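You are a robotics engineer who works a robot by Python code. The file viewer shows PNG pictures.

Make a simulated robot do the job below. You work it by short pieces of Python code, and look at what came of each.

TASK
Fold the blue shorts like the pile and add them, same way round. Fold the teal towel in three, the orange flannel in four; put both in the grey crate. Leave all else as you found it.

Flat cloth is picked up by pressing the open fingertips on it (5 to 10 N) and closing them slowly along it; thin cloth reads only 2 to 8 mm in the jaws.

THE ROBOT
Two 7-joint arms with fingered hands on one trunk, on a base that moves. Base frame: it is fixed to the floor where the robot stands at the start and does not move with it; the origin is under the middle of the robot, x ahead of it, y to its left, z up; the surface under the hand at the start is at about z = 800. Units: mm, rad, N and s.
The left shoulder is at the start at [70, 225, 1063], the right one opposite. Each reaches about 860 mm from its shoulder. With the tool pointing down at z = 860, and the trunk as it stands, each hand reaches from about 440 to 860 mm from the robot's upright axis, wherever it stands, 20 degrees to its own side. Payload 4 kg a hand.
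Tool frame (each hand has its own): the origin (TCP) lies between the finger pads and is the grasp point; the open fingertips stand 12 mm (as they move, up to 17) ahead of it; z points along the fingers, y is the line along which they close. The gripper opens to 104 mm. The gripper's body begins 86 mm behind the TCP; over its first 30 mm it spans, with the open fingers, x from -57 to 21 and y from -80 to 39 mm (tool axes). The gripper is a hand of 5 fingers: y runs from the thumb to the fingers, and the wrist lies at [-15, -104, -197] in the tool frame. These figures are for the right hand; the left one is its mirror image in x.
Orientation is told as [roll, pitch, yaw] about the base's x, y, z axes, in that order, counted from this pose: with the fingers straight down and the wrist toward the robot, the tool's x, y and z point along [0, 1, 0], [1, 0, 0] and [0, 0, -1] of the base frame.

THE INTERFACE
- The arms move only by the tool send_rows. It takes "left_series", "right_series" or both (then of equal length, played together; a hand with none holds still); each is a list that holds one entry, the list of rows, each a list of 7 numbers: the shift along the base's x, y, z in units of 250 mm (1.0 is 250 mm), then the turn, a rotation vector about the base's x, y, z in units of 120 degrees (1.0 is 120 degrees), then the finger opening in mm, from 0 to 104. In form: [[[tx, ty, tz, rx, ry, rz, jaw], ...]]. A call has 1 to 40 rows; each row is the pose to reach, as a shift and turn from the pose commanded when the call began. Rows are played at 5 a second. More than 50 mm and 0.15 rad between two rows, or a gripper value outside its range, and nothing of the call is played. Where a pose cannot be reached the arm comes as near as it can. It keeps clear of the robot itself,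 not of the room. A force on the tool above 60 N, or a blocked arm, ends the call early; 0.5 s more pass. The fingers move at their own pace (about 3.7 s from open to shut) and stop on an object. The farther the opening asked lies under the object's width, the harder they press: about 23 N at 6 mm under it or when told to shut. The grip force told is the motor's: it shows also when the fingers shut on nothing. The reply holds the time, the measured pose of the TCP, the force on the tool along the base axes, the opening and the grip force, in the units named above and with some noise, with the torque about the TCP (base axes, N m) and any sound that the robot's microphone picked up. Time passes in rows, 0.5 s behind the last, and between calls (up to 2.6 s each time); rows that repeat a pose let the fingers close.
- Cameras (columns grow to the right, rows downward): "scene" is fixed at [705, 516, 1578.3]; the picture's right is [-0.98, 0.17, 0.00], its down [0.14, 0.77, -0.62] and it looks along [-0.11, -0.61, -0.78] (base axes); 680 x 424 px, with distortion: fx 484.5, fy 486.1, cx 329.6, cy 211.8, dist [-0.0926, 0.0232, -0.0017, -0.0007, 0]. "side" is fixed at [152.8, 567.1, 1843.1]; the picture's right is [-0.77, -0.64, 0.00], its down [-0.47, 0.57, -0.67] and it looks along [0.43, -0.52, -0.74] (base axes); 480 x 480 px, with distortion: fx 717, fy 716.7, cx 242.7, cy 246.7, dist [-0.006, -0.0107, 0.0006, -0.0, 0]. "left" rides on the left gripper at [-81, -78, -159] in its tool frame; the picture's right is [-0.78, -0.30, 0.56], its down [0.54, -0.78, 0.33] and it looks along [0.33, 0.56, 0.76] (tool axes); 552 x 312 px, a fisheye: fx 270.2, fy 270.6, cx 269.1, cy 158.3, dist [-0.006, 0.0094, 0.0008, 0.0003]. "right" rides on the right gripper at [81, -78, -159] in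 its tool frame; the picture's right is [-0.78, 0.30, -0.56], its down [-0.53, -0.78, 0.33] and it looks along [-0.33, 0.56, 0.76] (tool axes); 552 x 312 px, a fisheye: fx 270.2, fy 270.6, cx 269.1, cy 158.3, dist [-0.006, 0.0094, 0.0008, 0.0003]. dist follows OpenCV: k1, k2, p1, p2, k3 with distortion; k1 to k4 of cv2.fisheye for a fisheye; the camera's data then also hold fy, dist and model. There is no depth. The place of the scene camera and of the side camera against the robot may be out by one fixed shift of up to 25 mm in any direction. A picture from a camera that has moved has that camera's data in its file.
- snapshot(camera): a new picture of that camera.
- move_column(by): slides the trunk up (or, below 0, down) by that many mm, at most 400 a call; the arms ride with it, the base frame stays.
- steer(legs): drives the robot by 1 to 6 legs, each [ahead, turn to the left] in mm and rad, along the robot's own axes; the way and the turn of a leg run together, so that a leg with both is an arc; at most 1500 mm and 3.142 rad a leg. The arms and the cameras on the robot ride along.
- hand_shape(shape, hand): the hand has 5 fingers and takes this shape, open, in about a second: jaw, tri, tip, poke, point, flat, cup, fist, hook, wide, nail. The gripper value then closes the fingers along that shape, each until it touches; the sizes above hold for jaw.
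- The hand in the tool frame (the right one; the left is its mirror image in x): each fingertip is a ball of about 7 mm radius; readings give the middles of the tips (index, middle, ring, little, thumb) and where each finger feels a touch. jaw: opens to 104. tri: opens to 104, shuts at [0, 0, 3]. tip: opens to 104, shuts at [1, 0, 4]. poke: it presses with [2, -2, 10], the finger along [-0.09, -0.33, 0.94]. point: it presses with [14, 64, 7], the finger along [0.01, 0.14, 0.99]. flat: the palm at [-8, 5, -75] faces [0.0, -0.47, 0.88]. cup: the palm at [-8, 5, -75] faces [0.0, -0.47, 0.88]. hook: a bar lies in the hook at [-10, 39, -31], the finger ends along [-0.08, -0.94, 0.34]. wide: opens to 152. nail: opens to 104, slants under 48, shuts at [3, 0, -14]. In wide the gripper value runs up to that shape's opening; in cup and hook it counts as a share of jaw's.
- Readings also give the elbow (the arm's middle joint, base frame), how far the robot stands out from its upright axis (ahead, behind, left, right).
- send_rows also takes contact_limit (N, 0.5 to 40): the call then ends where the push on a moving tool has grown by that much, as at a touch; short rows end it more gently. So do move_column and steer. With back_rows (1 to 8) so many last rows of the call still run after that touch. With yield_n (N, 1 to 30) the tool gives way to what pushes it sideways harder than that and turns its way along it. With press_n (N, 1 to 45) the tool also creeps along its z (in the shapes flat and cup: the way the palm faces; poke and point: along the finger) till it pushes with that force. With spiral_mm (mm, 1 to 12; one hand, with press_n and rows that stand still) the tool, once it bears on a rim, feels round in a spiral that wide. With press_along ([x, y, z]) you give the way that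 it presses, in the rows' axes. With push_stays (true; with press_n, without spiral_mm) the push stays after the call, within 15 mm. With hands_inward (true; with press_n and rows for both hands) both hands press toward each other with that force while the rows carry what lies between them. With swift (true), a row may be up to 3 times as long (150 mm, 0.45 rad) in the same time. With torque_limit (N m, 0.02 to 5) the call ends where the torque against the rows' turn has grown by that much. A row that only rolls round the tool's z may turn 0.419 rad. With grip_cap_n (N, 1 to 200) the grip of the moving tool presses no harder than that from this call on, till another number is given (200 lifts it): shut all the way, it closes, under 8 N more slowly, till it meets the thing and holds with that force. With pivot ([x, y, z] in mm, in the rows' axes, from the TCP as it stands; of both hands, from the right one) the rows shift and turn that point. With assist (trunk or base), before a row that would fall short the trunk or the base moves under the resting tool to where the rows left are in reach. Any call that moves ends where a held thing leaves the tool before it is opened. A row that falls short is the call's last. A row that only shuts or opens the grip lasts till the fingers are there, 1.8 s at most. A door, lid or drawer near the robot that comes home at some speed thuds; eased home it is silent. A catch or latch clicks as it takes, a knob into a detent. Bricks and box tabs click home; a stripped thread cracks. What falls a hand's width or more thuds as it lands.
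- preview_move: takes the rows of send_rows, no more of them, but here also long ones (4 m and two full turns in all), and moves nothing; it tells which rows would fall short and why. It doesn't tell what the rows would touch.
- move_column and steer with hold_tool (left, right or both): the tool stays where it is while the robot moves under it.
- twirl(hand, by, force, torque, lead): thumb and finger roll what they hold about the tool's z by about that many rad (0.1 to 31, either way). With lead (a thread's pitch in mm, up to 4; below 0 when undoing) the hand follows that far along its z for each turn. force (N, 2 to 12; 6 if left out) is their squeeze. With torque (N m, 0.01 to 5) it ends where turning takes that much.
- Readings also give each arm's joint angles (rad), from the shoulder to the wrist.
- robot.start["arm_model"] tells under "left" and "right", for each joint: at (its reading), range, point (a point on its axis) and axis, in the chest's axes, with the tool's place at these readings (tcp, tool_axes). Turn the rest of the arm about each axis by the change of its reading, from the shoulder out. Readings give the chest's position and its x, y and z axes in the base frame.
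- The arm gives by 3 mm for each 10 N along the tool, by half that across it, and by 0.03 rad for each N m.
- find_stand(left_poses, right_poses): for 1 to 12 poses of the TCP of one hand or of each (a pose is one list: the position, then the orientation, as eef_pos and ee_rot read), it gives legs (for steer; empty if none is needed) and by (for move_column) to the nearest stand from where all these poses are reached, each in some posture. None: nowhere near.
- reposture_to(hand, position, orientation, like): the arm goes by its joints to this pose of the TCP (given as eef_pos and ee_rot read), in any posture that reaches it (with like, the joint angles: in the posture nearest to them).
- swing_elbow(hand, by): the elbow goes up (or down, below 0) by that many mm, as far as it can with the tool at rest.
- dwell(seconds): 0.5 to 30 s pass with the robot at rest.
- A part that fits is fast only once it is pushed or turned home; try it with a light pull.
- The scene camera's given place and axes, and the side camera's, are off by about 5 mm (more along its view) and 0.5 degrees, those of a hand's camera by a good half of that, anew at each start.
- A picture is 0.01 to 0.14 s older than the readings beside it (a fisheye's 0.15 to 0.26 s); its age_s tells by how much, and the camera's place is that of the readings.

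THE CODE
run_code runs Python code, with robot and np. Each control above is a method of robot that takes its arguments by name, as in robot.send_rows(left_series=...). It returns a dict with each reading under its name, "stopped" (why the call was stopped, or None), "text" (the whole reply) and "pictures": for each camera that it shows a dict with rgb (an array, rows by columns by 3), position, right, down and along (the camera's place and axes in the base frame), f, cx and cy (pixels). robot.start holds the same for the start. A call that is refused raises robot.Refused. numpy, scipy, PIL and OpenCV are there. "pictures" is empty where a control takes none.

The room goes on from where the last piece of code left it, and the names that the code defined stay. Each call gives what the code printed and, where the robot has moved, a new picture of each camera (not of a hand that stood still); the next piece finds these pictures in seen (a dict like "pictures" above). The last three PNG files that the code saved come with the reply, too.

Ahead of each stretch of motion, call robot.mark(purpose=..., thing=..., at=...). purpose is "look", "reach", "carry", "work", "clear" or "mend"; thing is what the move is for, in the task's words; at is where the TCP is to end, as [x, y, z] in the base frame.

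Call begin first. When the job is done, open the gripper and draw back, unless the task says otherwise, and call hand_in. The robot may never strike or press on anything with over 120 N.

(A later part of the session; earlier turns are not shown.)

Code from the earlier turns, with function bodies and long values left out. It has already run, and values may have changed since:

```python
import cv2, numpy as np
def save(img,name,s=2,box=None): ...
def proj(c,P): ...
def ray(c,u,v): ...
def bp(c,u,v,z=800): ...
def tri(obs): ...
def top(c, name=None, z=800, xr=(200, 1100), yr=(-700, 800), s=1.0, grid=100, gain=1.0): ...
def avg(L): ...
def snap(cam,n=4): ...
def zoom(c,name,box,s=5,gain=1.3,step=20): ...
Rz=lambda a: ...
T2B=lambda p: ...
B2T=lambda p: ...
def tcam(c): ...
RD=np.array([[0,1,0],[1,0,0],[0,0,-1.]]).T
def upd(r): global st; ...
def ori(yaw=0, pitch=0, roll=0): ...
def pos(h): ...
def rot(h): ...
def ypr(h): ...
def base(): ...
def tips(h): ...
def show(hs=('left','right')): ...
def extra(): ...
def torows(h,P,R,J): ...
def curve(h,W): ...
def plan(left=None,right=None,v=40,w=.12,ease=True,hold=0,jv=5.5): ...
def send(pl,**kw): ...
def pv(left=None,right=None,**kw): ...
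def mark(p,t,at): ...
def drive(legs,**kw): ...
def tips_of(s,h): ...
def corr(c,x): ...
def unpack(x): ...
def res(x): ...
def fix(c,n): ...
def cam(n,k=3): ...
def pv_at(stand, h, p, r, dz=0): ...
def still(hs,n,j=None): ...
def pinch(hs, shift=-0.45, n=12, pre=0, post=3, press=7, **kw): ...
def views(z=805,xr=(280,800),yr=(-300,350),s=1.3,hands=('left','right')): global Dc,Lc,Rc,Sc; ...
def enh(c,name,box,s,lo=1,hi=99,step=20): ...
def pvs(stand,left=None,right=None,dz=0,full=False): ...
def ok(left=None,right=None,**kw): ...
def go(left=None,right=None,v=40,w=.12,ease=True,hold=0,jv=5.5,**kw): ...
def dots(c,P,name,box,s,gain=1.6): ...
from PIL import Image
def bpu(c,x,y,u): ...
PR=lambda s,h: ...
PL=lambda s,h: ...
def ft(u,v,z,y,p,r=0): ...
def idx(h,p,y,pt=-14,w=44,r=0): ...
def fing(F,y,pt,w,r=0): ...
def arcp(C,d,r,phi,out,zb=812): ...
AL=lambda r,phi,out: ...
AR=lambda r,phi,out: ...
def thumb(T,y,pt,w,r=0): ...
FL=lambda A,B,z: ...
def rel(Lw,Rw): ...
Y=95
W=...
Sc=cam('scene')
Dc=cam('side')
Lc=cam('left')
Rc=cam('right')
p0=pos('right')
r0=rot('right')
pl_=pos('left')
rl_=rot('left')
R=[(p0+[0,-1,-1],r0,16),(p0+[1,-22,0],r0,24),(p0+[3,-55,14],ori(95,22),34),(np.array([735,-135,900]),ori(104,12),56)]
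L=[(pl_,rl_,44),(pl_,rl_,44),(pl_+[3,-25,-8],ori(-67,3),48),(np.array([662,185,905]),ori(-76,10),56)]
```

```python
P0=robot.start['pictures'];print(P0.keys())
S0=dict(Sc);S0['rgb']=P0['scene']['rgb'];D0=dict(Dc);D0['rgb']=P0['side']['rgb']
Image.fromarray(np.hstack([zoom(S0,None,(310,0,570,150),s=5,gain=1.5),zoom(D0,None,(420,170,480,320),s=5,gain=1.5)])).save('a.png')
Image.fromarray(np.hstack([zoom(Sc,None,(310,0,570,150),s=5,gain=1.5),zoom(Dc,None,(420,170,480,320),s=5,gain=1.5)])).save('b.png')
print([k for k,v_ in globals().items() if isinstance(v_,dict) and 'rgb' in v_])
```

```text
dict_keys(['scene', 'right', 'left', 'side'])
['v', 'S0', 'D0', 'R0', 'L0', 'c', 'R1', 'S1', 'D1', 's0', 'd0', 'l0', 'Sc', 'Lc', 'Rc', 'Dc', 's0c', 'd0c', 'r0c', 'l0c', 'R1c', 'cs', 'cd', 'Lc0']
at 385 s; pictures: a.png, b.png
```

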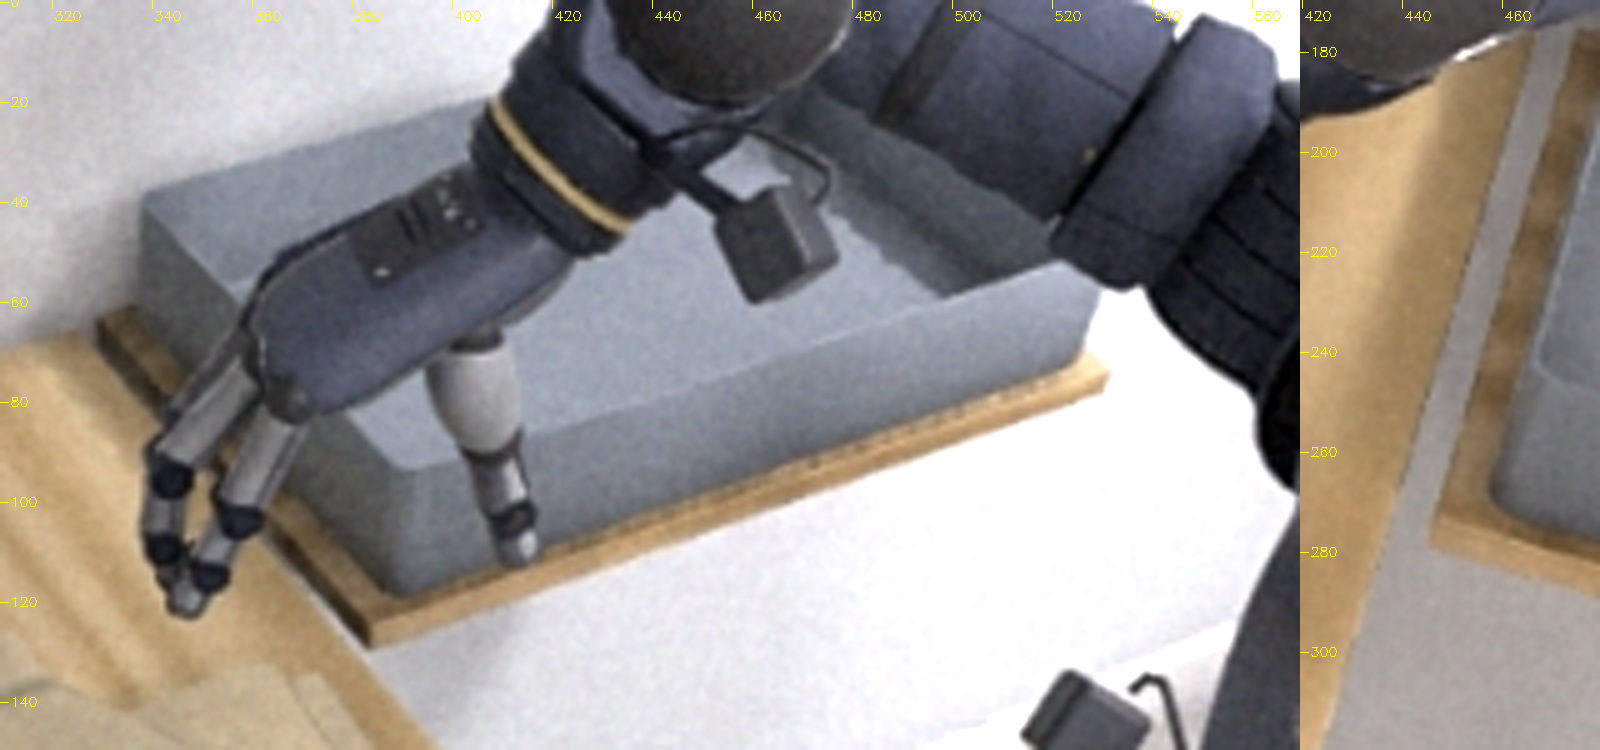

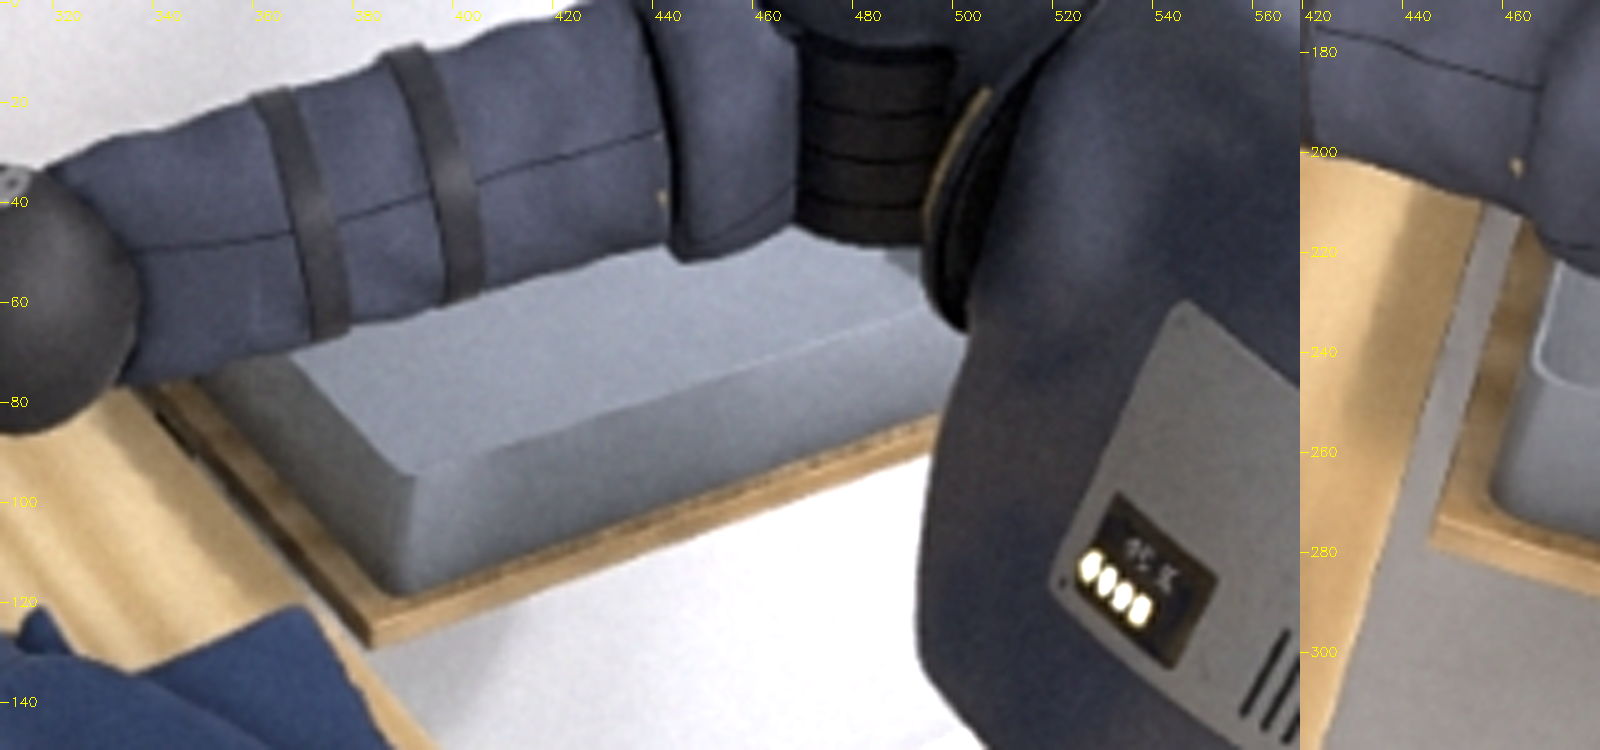

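```python
print('shelf corner top',tri([(Sc,383.5,124.5),(Dc,447,272)]))
print('shelf corner bottom',tri([(Sc,383.5,129),(Dc,445.5,278)]))
print('crate bottom corner',tri([(Sc,389,118.5),(Dc,459.5,271)]))
print('crate rim corner',tri([(Sc,391.5,93.5),(Dc,467.5,245)]))
for z in (860,870,880,890):
    print(z,[bp(Sc,x,y,z)[:2].round(0).tolist() for x,y in [(391.5,93.5),(338.5,38),(528,49.5),(405,20),(470,16)]])
for z in (780,790,800):
    print(z,[bp(Sc,x,y,z)[:2].round(0).tolist() for x,y in [(383.5,124.5),(329,63),(531,74),(389,118.5),(525,72),(337,63),(354,55),(498,59),(464,27)]])
```

```text
shelf corner top (array([ 283.2041832 , -458.90706724,  798.92149698]), [0.5288193581136368, 0.5288193581135031])
shelf corner bottom (array([ 282.46355621, -457.23779552,  784.43566197]), [0.2329061019250304, 0.23290610192496525])
crate bottom corner (array([ 261.97595455, -467.81615182,  802.47359395]), [0.03235561700047754, 0.03235561700045595])
crate rim corner (array([ 263.94063961, -465.92438892,  878.92790743]), [1.3455850172419064, 1.3455850172418553])
860 [[249.0, -488.0], [248.0, -763.0], [-192.0, -487.0], [31.0, -762.0], [-157.0, -698.0]]
870 [[256.0, -477.0], [256.0, -749.0], [-178.0, -476.0], [42.0, -748.0], [-143.0, -685.0]]
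880 [[264.0, -467.0], [263.0, -734.0], [-164.0, -466.0], [52.0, -733.0], [-130.0, -671.0]]
890 [[272.0, -456.0], [271.0, -720.0], [-150.0, -455.0], [63.0, -719.0], [-117.0, -657.0]]
780 [[271.0, -476.0], [271.0, -775.0], [-223.0, -473.0], [246.0, -489.0], [-213.0, -488.0], [251.0, -764.0], [188.0, -778.0], [-184.0, -573.0], [-203.0, -760.0]]
790 [[277.0, -467.0], [278.0, -762.0], [-210.0, -463.0], [253.0, -480.0], [-201.0, -478.0], [258.0, -751.0], [195.0, -765.0], [-172.0, -562.0], [-190.0, -747.0]]
800 [[284.0, -457.0], [285.0, -749.0], [-197.0, -454.0], [260.0, -470.0], [-188.0, -469.0], [265.0, -738.0], [203.0, -751.0], [-159.0, -552.0], [-177.0, -734.0]]
at 385 s; pictures: none, as the robot has not moved
```

```python
pvs((165,-73,5.7),left=[((716,160,815),ori(-76,12))],right=[((785,-120,815),ori(104,12))])
for stand in [(60,-50,-90),(46,-30,-90),(80,-30,-93)]:
    pvs(stand,left=[((186,-605,960),ori(-180,0)),((186,-605,822),ori(-180,-5))],right=[((-94,-605,960),ori(0,0)),((-94,-605,822),ori(0,-5))])
mark('reach','teal towel',(800,-129,900))
drive([[65,0]]);show()
views(z=810,xr=(600,920),yr=(-220,260),s=1.6)
Image.fromarray(np.hstack([zoom(Lc,None,(150,100,390,312),s=3.3,gain=1.8),zoom(Rc,None,(130,100,370,312),s=3.3,gain=1.8)])).save('c.png')
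```

```text
(165, -73, 5.7) 0 every row is in reach
(60, -50, -90) 0 every row is in reach
(46, -30, -90) 0 every row is in reach
(80, -30, -93) 0 every row is in reach
t 386.6 stop None base [170.5 -81.5   5.9] chest z 1153.7
  left [729.1 191.3 904.1] [-76.2  10.   -0.2] F [ 0.6 -0.1 -0.3] w 54.1 g 0.1 elb [ 424.  410. 1169.]
  right [ 802.4 -128.4  899.6] [ 1.037e+02  1.180e+01 -1.000e-01] F [-0.1  0.4 -2.2] w 54.8 g 0.0 elb [ 568. -393. 1083.]
t 386.6 stop None base [170.5 -81.5   5.9] chest z 1153.7
  left [729.1 191.3 904.1] [-76.2  10.   -0.2] F [ 0.6 -0.1 -0.3] w 54.1 g 0.1 elb [ 424.  410. 1169.]
  right [ 802.4 -128.4  899.6] [ 1.037e+02  1.180e+01 -1.000e-01] F [-0.1  0.4 -2.2] w 54.8 g 0.0 elb [ 568. -393. 1083.]
at 387 s; pictures: scene, right, left, side, a.png, b.png, c.png
```

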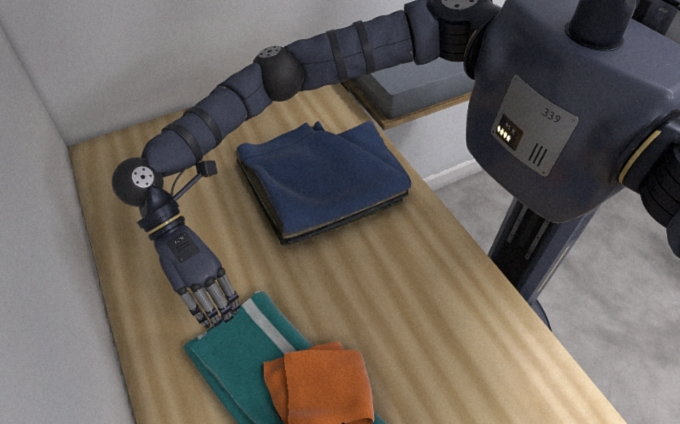

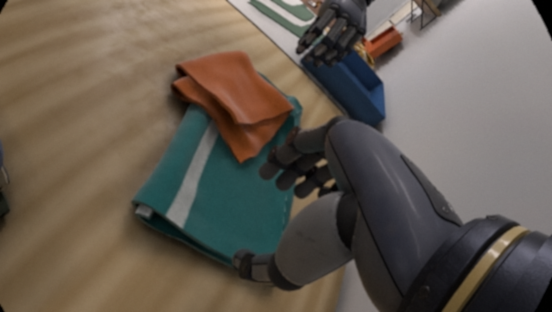

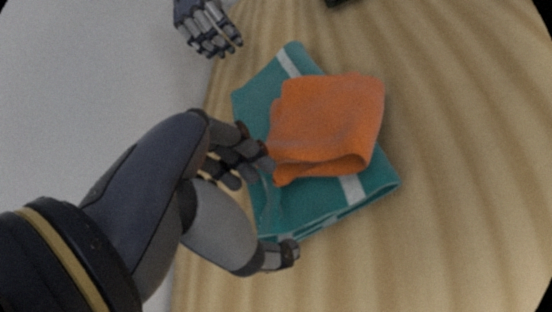

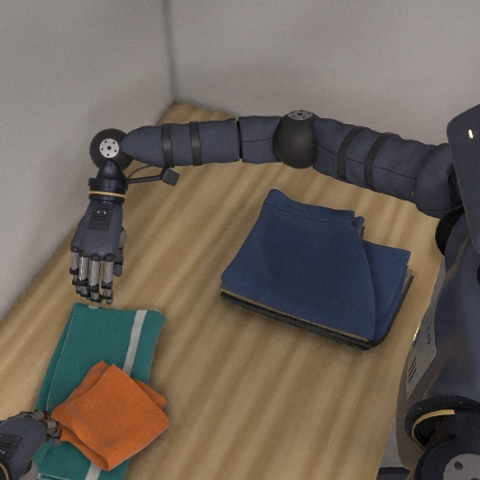

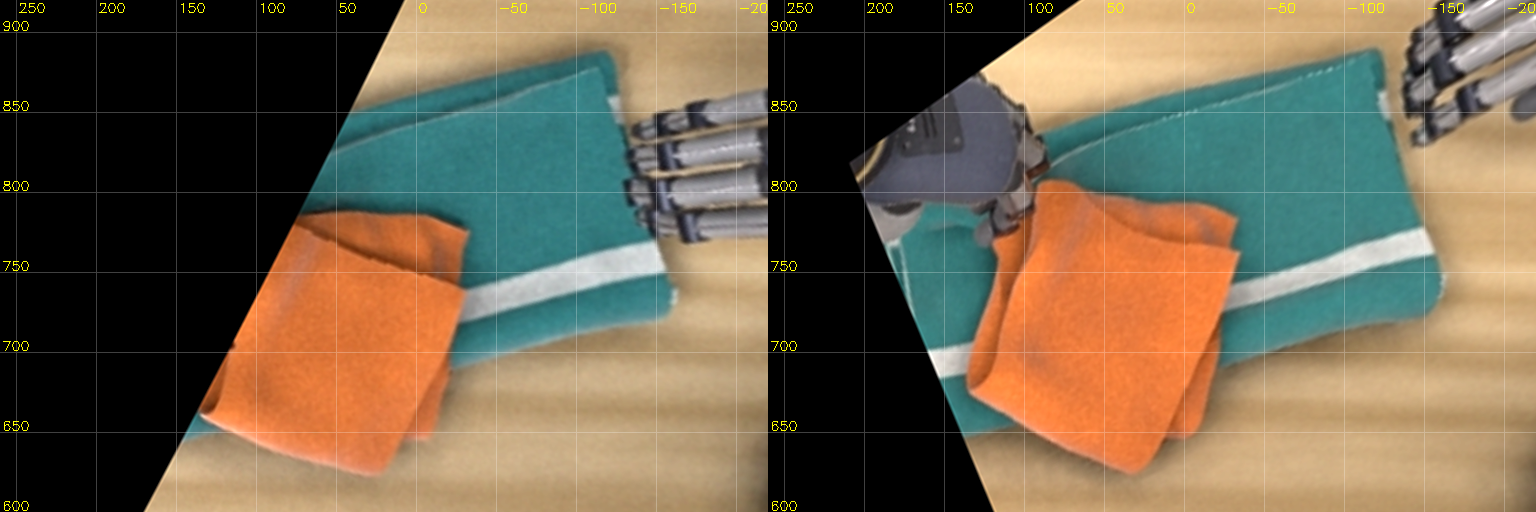

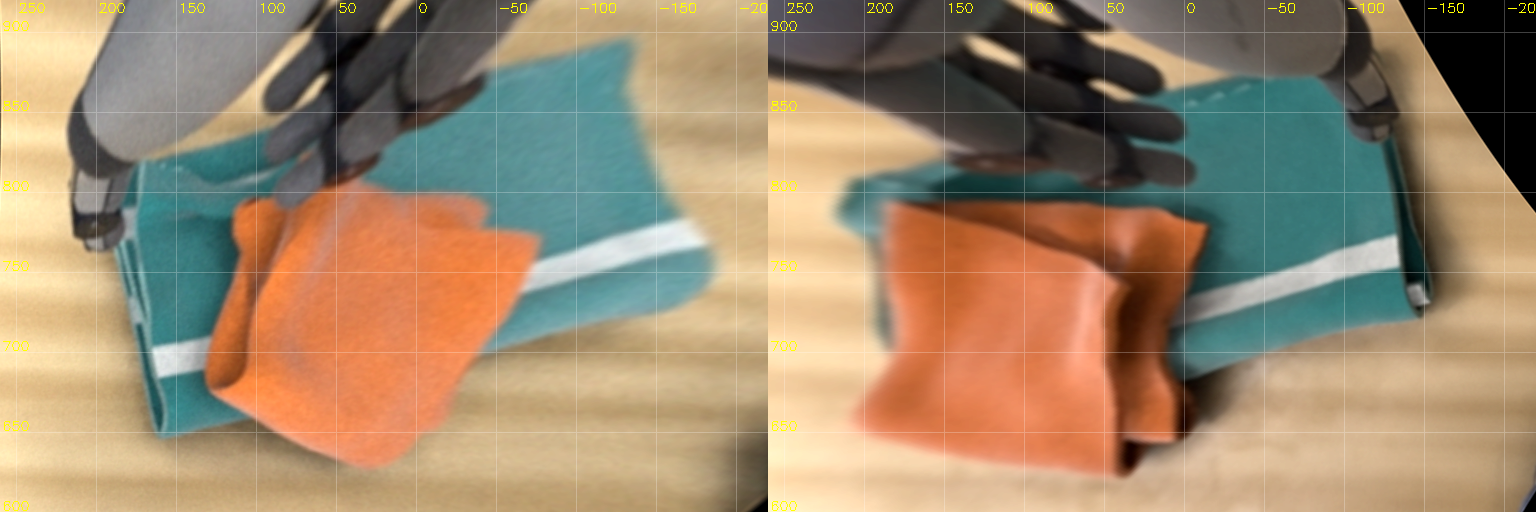

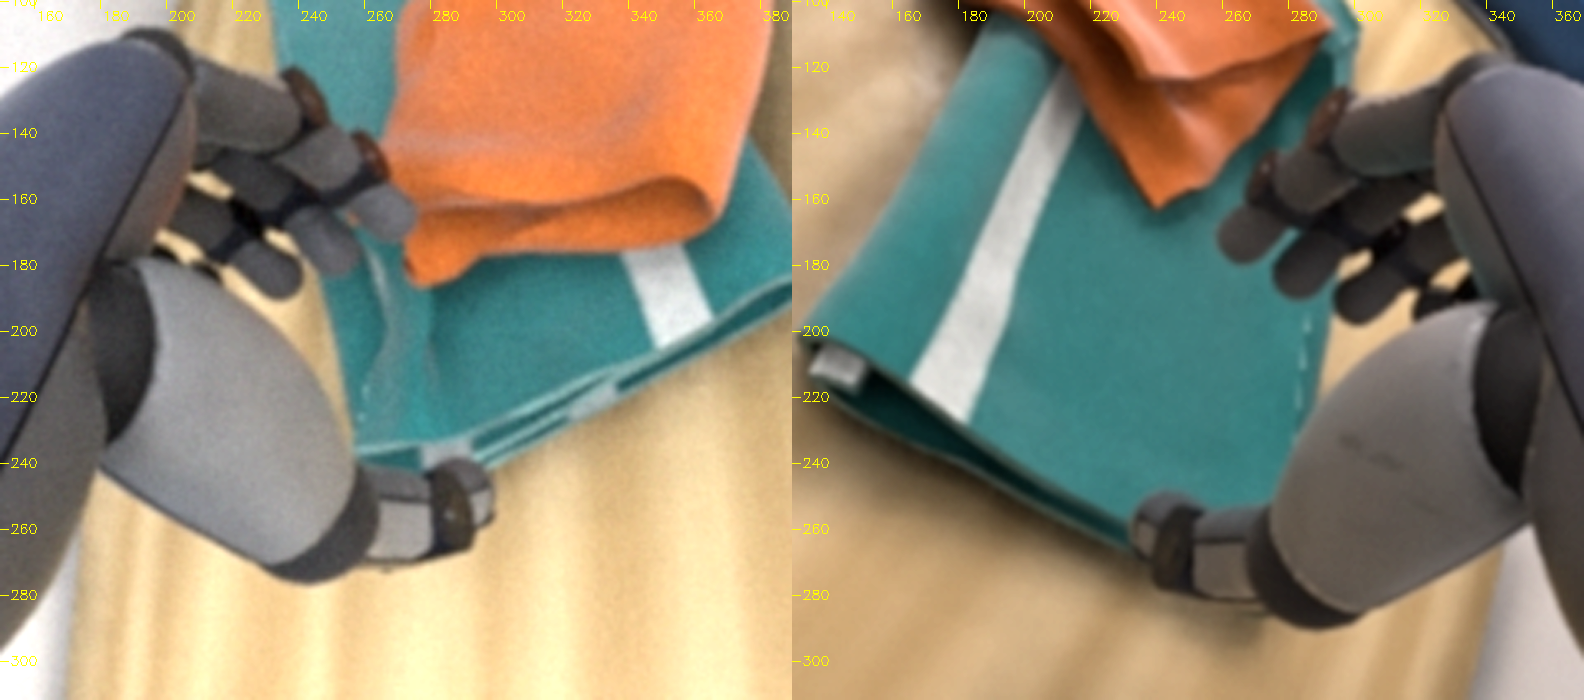

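```python
print('L bottom',[bp(Lc,x,y,802).round(0).tolist() for x,y in [(300,240),(330,225),(360,208),(396,188)]])
print('L top',[bp(Lc,x,y,813).round(0).tolist() for x,y in [(295,232),(325,213),(350,203)]])
print('L flannel',[bp(Lc,x,y,820).round(0).tolist() for x,y in [(280,185),(310,175),(350,174)]],[bp(Lc,x,y,845).round(0).tolist() for x,y in [(280,163),(320,161),(355,153)]])
print('R bottom',[bp(Rc,x,y,802).round(0).tolist() for x,y in [(136,215),(165,235),(195,249),(230,267)]])
print('R top',[bp(Rc,x,y,816).round(0).tolist() for x,y in [(165,213),(183,228),(210,245),(232,256)]])
print('R top stripe',tri([(Rc,182,228),(Sc,250,297),(Dc,135,310)]))
print(tips('left').round(0),tips('right').round(0))
for h,c in (('left',Lc),('right',Rc)):
    print(h,proj(Sc,tips(h)).round(0).tolist(),proj(Dc,tips(h)).round(0).tolist())
```

```text
L bottom [[766.0, 185.0, 802.0], [729.0, 177.0, 802.0], [694.0, 168.0, 802.0], [654.0, 160.0, 802.0]]
L top [[765.0, 179.0, 813.0], [729.0, 167.0, 813.0], [700.0, 165.0, 813.0]]
L flannel [[778.0, 120.0, 820.0], [738.0, 121.0, 820.0], [693.0, 137.0, 820.0]] [[760.0, 109.0, 845.0], [713.0, 127.0, 845.0], [677.0, 133.0, 845.0]]
R bottom [[733.0, -151.0, 802.0], [766.0, -146.0, 802.0], [797.0, -137.0, 802.0], [837.0, -128.0, 802.0]]
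R top [[752.0, -136.0, 816.0], [774.0, -135.0, 816.0], [804.0, -130.0, 816.0], [828.0, -124.0, 816.0]]
R top stripe (array([ 764.55093023, -139.72934668,  833.69672291]), [7.768375330881883, 12.926844390656832, 8.518062821770416])
[[731. 157. 906.]
 [748. 159. 906.]
 [764. 164. 909.]
 [779. 169. 922.]
 [722. 225. 896.]] [[ 789.  -95.  903.]
 [ 805.  -92.  903.]
 [ 822.  -88.  907.]
 [ 836.  -86.  919.]
 [ 810. -161.  890.]]
left [[341.0, 442.0], [331.0, 449.0], [321.0, 458.0], [312.0, 465.0], [372.0, 488.0]] [[56.0, 440.0], [45.0, 437.0], [33.0, 435.0], [20.0, 430.0], [36.0, 489.0]]
right [[234.0, 309.0], [225.0, 315.0], [215.0, 320.0], [205.0, 322.0], [209.0, 286.0]] [[109.0, 298.0], [100.0, 297.0], [89.0, 294.0], [80.0, 288.0], [119.0, 272.0]]
at 387 s; pictures: none, as the robot has not moved
```

```python
t_=np.array([-0.228,0.974,0]);YL,YR=-77,103
EL=np.array([719,175,0.]);ER=np.array([788,-140,0.])
L=[thumb(EL+12*t_+[0,0,850],YL,15,38),thumb(EL+12*t_+[0,0,810],YL,15,36)]
R=[thumb(ER-12*t_+[0,0,850],YR,15,42),thumb(ER-12*t_+[0,0,810],YR,15,40)]
mark('reach','teal towel',R[-1][0])
go(L,R,v=25)
print(tips('left').round(0).tolist(),tips('right').round(0).tolist())
pl={}
for h,Y,w0 in (('left',YL,36),('right',YR,40)):
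    M=ori(Y,15).as_matrix()@RD;F=pos(h)+M@np.array([0,w0/2+7,4]);W=[(pos(h),rot(h),w0)]*3
    for i in range(1,11):
        w_=w0*(1-i/10);k=min(1,(w0-w_)/(w0-12));a=fing(F,Y,15+7*k,max(w_,12));W.append((a[0],a[1],w_))
    W+= [W[-1]]*3
    pl[h+'_series']=[torows(h,[a[0] for a in W],[a[1] for a in W],[a[2] for a in W])]
send(pl,press_n=8);show();extra()
print(tips('left').round(0).tolist(),tips('right').round(0).tolist())
Lc=cam('left');Rc=cam('right')
Image.fromarray(np.hstack([zoom(Lc,None,(190,100,430,312),s=3.3,gain=1.8),zoom(Rc,None,(120,100,360,312),s=3.3,gain=2)])).save('c.png')
```

```text
t 388.6 stop None base [170.2 -81.5   5.9] chest z 1153.8
  left [720.8 162.4 820. ] [-76.7  14.9   0. ] F [-0.2  1.   0.7] w 37.4 g 0.0 elb [ 432.  400. 1113.]
  right [ 783.6 -126.   820.2] [1.032e+02 1.490e+01 1.000e-01] F [ 0.4  1.6 -0.7] w 40.3 g 0.1 elb [ 552. -393. 1036.]
   | left_touch: [-, -, -, -, [-2.6, -29.1, 11.9]]
   | left joints allow a turn about the tool's z of: [6.283, -0.873]
   | right joints allow a turn about the tool's z of: [0.873, -0.524]
[[721.0, 136.0, 823.0], [737.0, 140.0, 823.0], [753.0, 144.0, 826.0], [768.0, 149.0, 838.0], [715.0, 186.0, 811.0]] [[771.0, -101.0, 823.0], [788.0, -96.0, 823.0], [804.0, -93.0, 828.0], [818.0, -92.0, 839.0], [790.0, -153.0, 810.0]]
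t 392.4 stop None base [170.2 -81.5   5.9] chest z 1153.9
  left [723.6 148.6 815.4] [-77.2  22.4   0.4] F [-1.   1.9  8.3] w 9.9 g 23.2 elb [ 430.  397. 1087.]
  right [ 779.5 -109.   813.4] [102.9  22.4  -0.6] F [ 1.8 -2.3  7.7] w 13.0 g 22.7 elb [ 548. -382. 1018.]
   | left_mean force: [-1.37, 1.42, 7.76]
   | right_mean force: [1.54, -1.87, 7.12]
   | left joints allow a turn about the tool's z of: [6.283, -4.363]
   | right joints allow a turn about the tool's z of: [0.873, -0.349]
[[722.0, 132.0, 817.0], [738.0, 138.0, 817.0], [752.0, 147.0, 818.0], [766.0, 155.0, 830.0], [721.0, 150.0, 816.0]] [[771.0, -96.0, 814.0], [787.0, -93.0, 816.0], [804.0, -93.0, 816.0], [820.0, -95.0, 828.0], [778.0, -113.0, 813.0]]
at 393 s; pictures: scene, right, left, side, c.png
```

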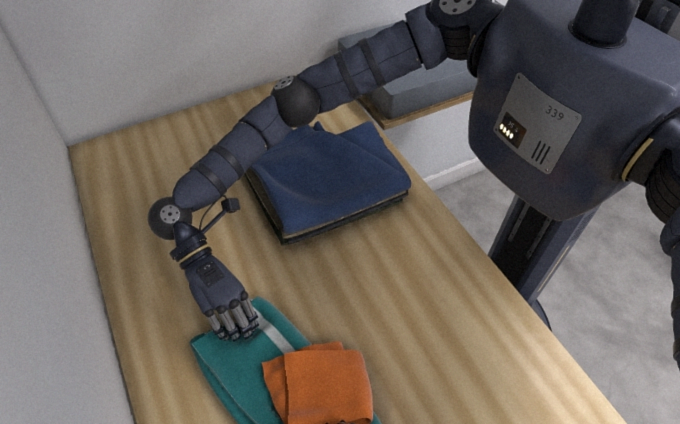

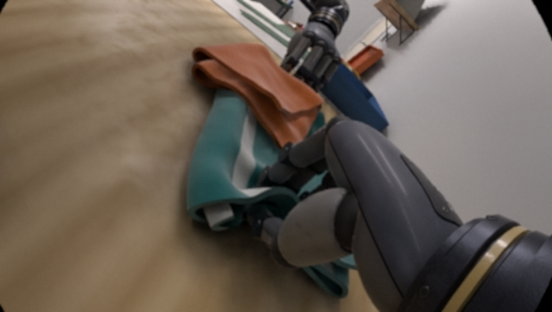

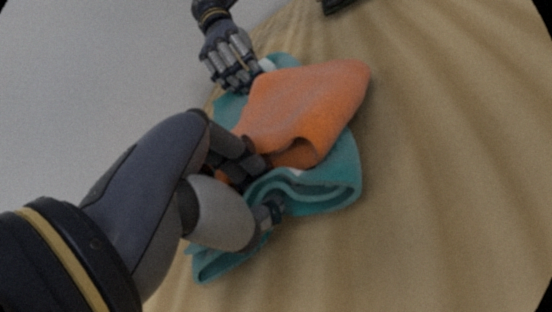

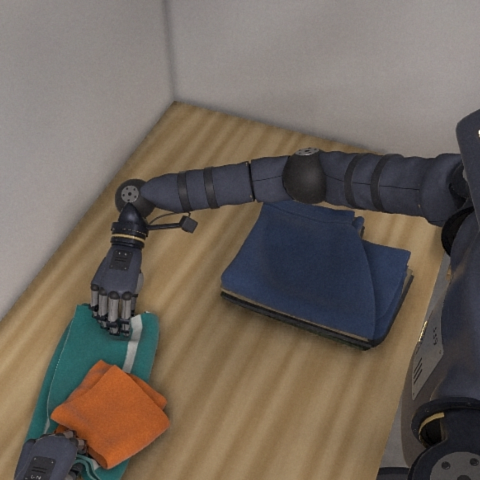

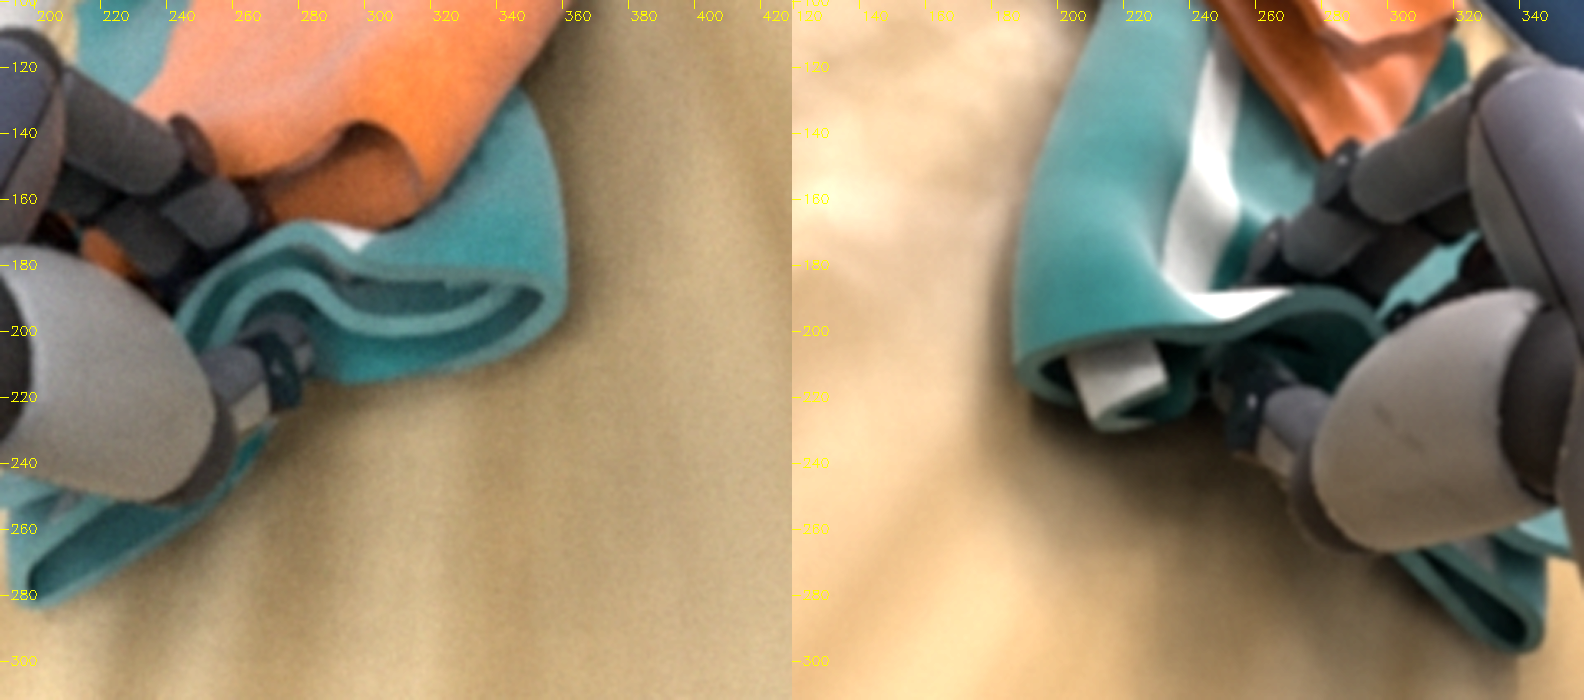

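```python
pl_,pr_=pos('left'),pos('right');rl_,rr_=rot('left'),rot('right')
mark('carry','teal towel and orange flannel',pr_+[0,0,85])
go([(pl_+[0,0,20],rl_,0),(pl_+[0,1,85],rl_,0)],[(pr_+[0,0,22],rr_,0),(pr_+[0,-1,87],rr_,0)],v=14)
Sc=cam('scene');Dc=cam('side');Lc=cam('left');Rc=cam('right')
Image.fromarray(np.hstack([zoom(Lc,None,(150,20,430,312),s=2.8,gain=1.8),zoom(Rc,None,(120,20,400,312),s=2.8,gain=2)])).save('c.png')
Image.fromarray(np.hstack([zoom(Dc,None,(0,270,200,480),s=3.6,gain=1.6),zoom(Sc,None,(160,214,400,424),s=3.6,gain=1.5)])).save('a.png')
```

```text
t 394.8 stop None base [170.2 -81.5   5.9] chest z 1154.4
  left [724.5 149.3 895.3] [-77.2  22.    0.1] F [ 0.1 -0.9 -1.2] w 4.4 g 23.1 elb [ 419.  414. 1131.]
  right [ 779.7 -109.1  894.1] [102.9  22.   -0.2] F [ 0.1  2.2 -3.4] w 9.9 g 22.9 elb [ 552. -408. 1051.]
   | left joints allow a turn about the tool's z of: [6.283, -0.873]
   | right joints allow a turn about the tool's z of: [1.047, -0.698]
at 397 s; pictures: scene, right, left, side, c.png, a.png
```

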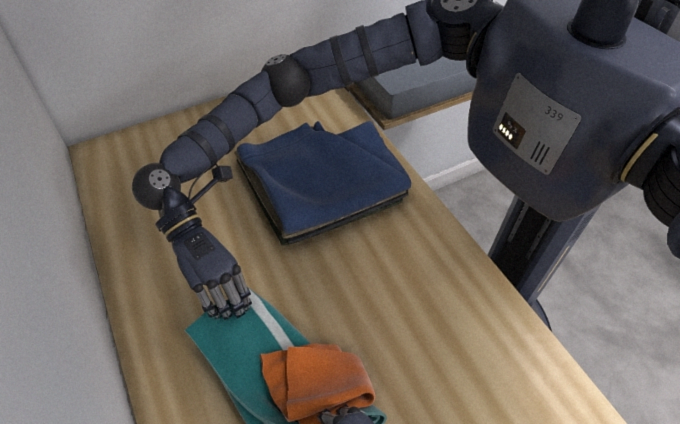

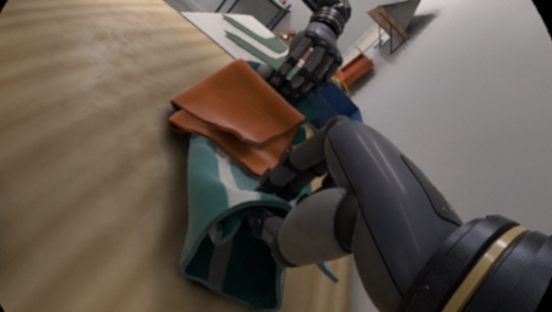

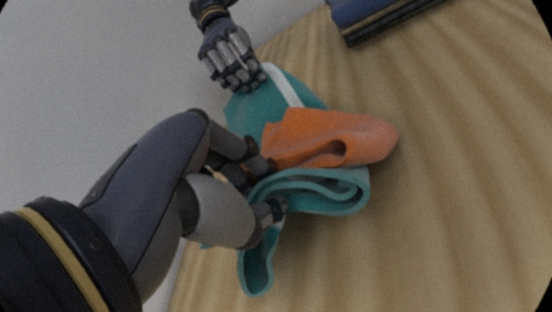

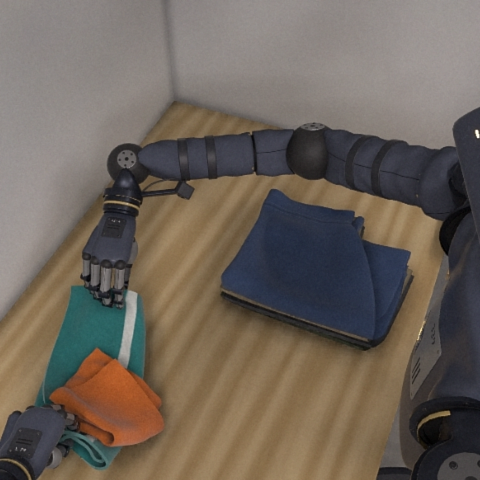

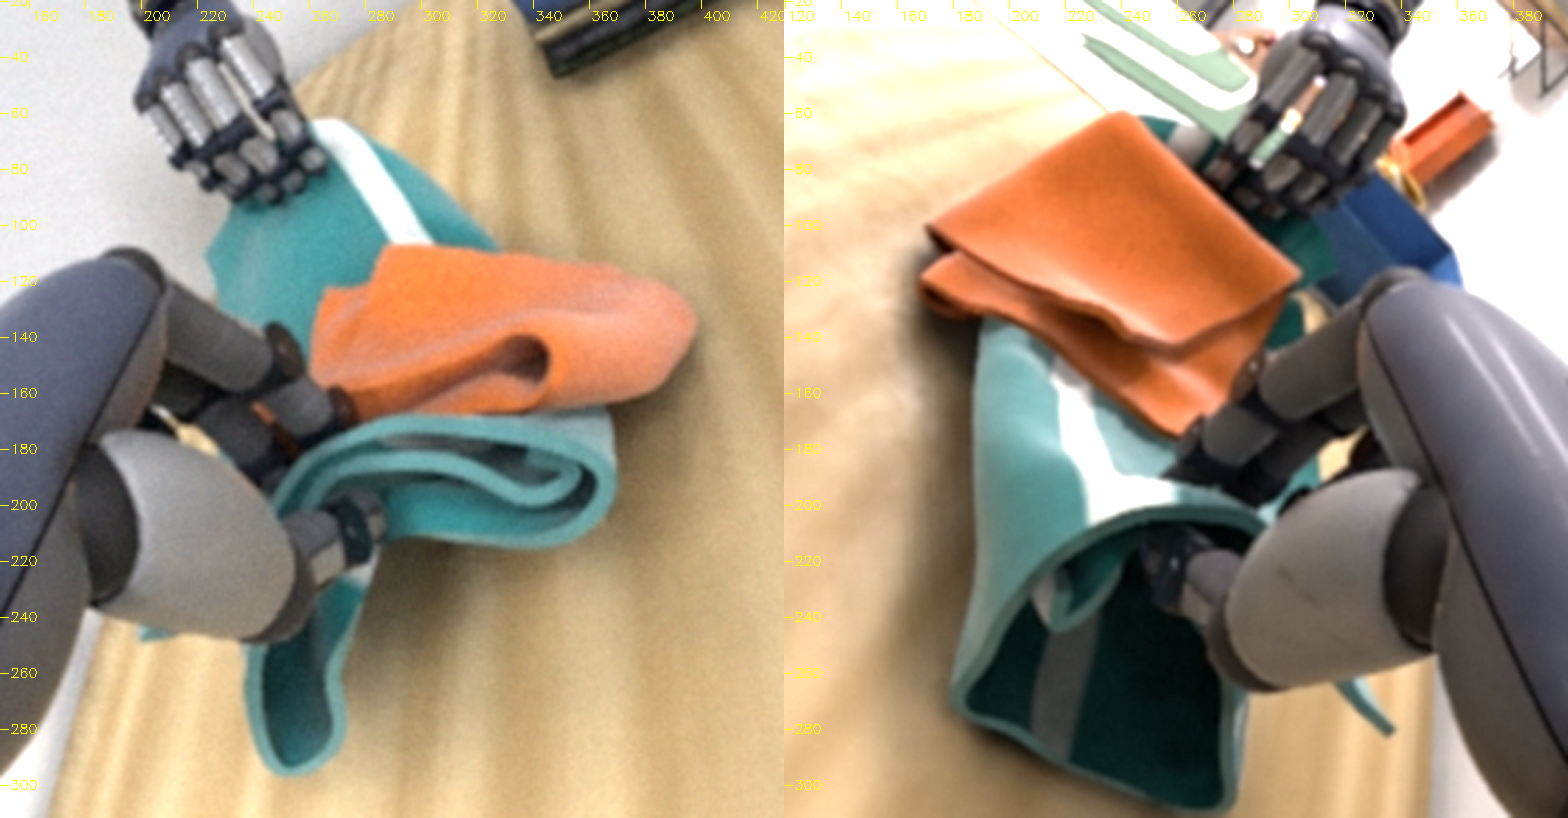

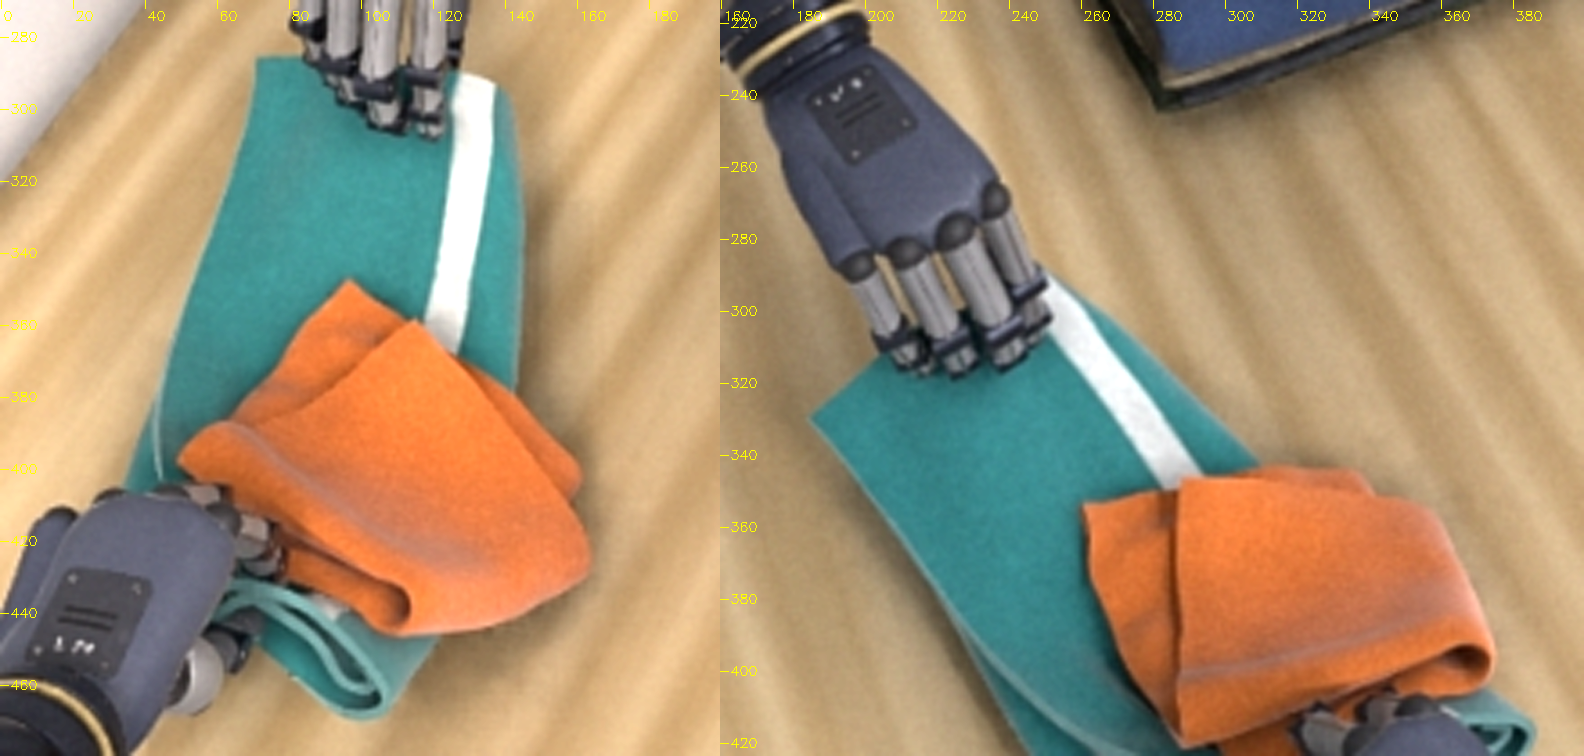

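```python
mark('mend','teal towel',pr_+[0,0,5])
a=pos('left');b=pos('right')
go([(pl_+[0,0,40],rl_,0),(pl_+[0,0,4],rl_,0)],[(pr_+[-2,0,42],rr_,0),(pr_+[0,0,6],rr_,0)],v=13)
p0=pos('right');M=rot('right').as_matrix()@RD;F=p0+M@np.array([0,5+7,4])
W=[fing(F+[0,0,2],YR,18,24),fing(F+[0,0,6]-3*t_,YR,16,44),fing(F+[0,0,20]-4*t_,YR,24,50)]
go(right=W,v=14)
Sc=cam('scene');Dc=cam('side');Lc=cam('left');Rc=cam('right')
Image.fromarray(np.hstack([zoom(Lc,None,(150,20,430,312),s=2.8,gain=1.8),zoom(Rc,None,(120,20,400,312),s=2.8,gain=2.4)])).save('c.png')
Image.fromarray(np.hstack([top(c,None,z=810,xr=(600,920),yr=(-220,260),s=1.6,grid=50,gain=1.5) for c in (Sc,Dc)])).save('a.png')
print(tips('right').round(0).tolist())
```

```text
t 399.9 stop None base [170.2 -81.5   5.9] chest z 1154.4
  left [723.1 148.6 820.7] [-77.3  22.4   0.5] F [-0.9  0.5  0.7] w 4.4 g 23.1 elb [ 427.  400. 1089.]
  right [ 779.3 -109.   820.1] [102.6  22.4  -0.6] F [0.5 1.3 0.5] w 9.5 g 23.3 elb [ 546. -387. 1017.]
   | left joints allow a turn about the tool's z of: [6.283, -4.363]
   | right joints allow a turn about the tool's z of: [0.873, -0.349]
t 402.7 stop None base [170.2 -81.5   5.9] chest z 1152.8
  right [ 784.2 -130.4  830.8] [103.1  24.2   0. ] F [-0.7  2.2 -3.2] w 50.6 g 0.0 elb [ 549. -391. 1024.]
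   | right joints allow a turn about the tool's z of: [1.047, -0.349]
[[772.0, -102.0, 840.0], [788.0, -98.0, 840.0], [805.0, -95.0, 843.0], [820.0, -95.0, 855.0], [790.0, -160.0, 814.0]]
at 403 s; pictures: scene, right, left, side, c.png, a.png
```

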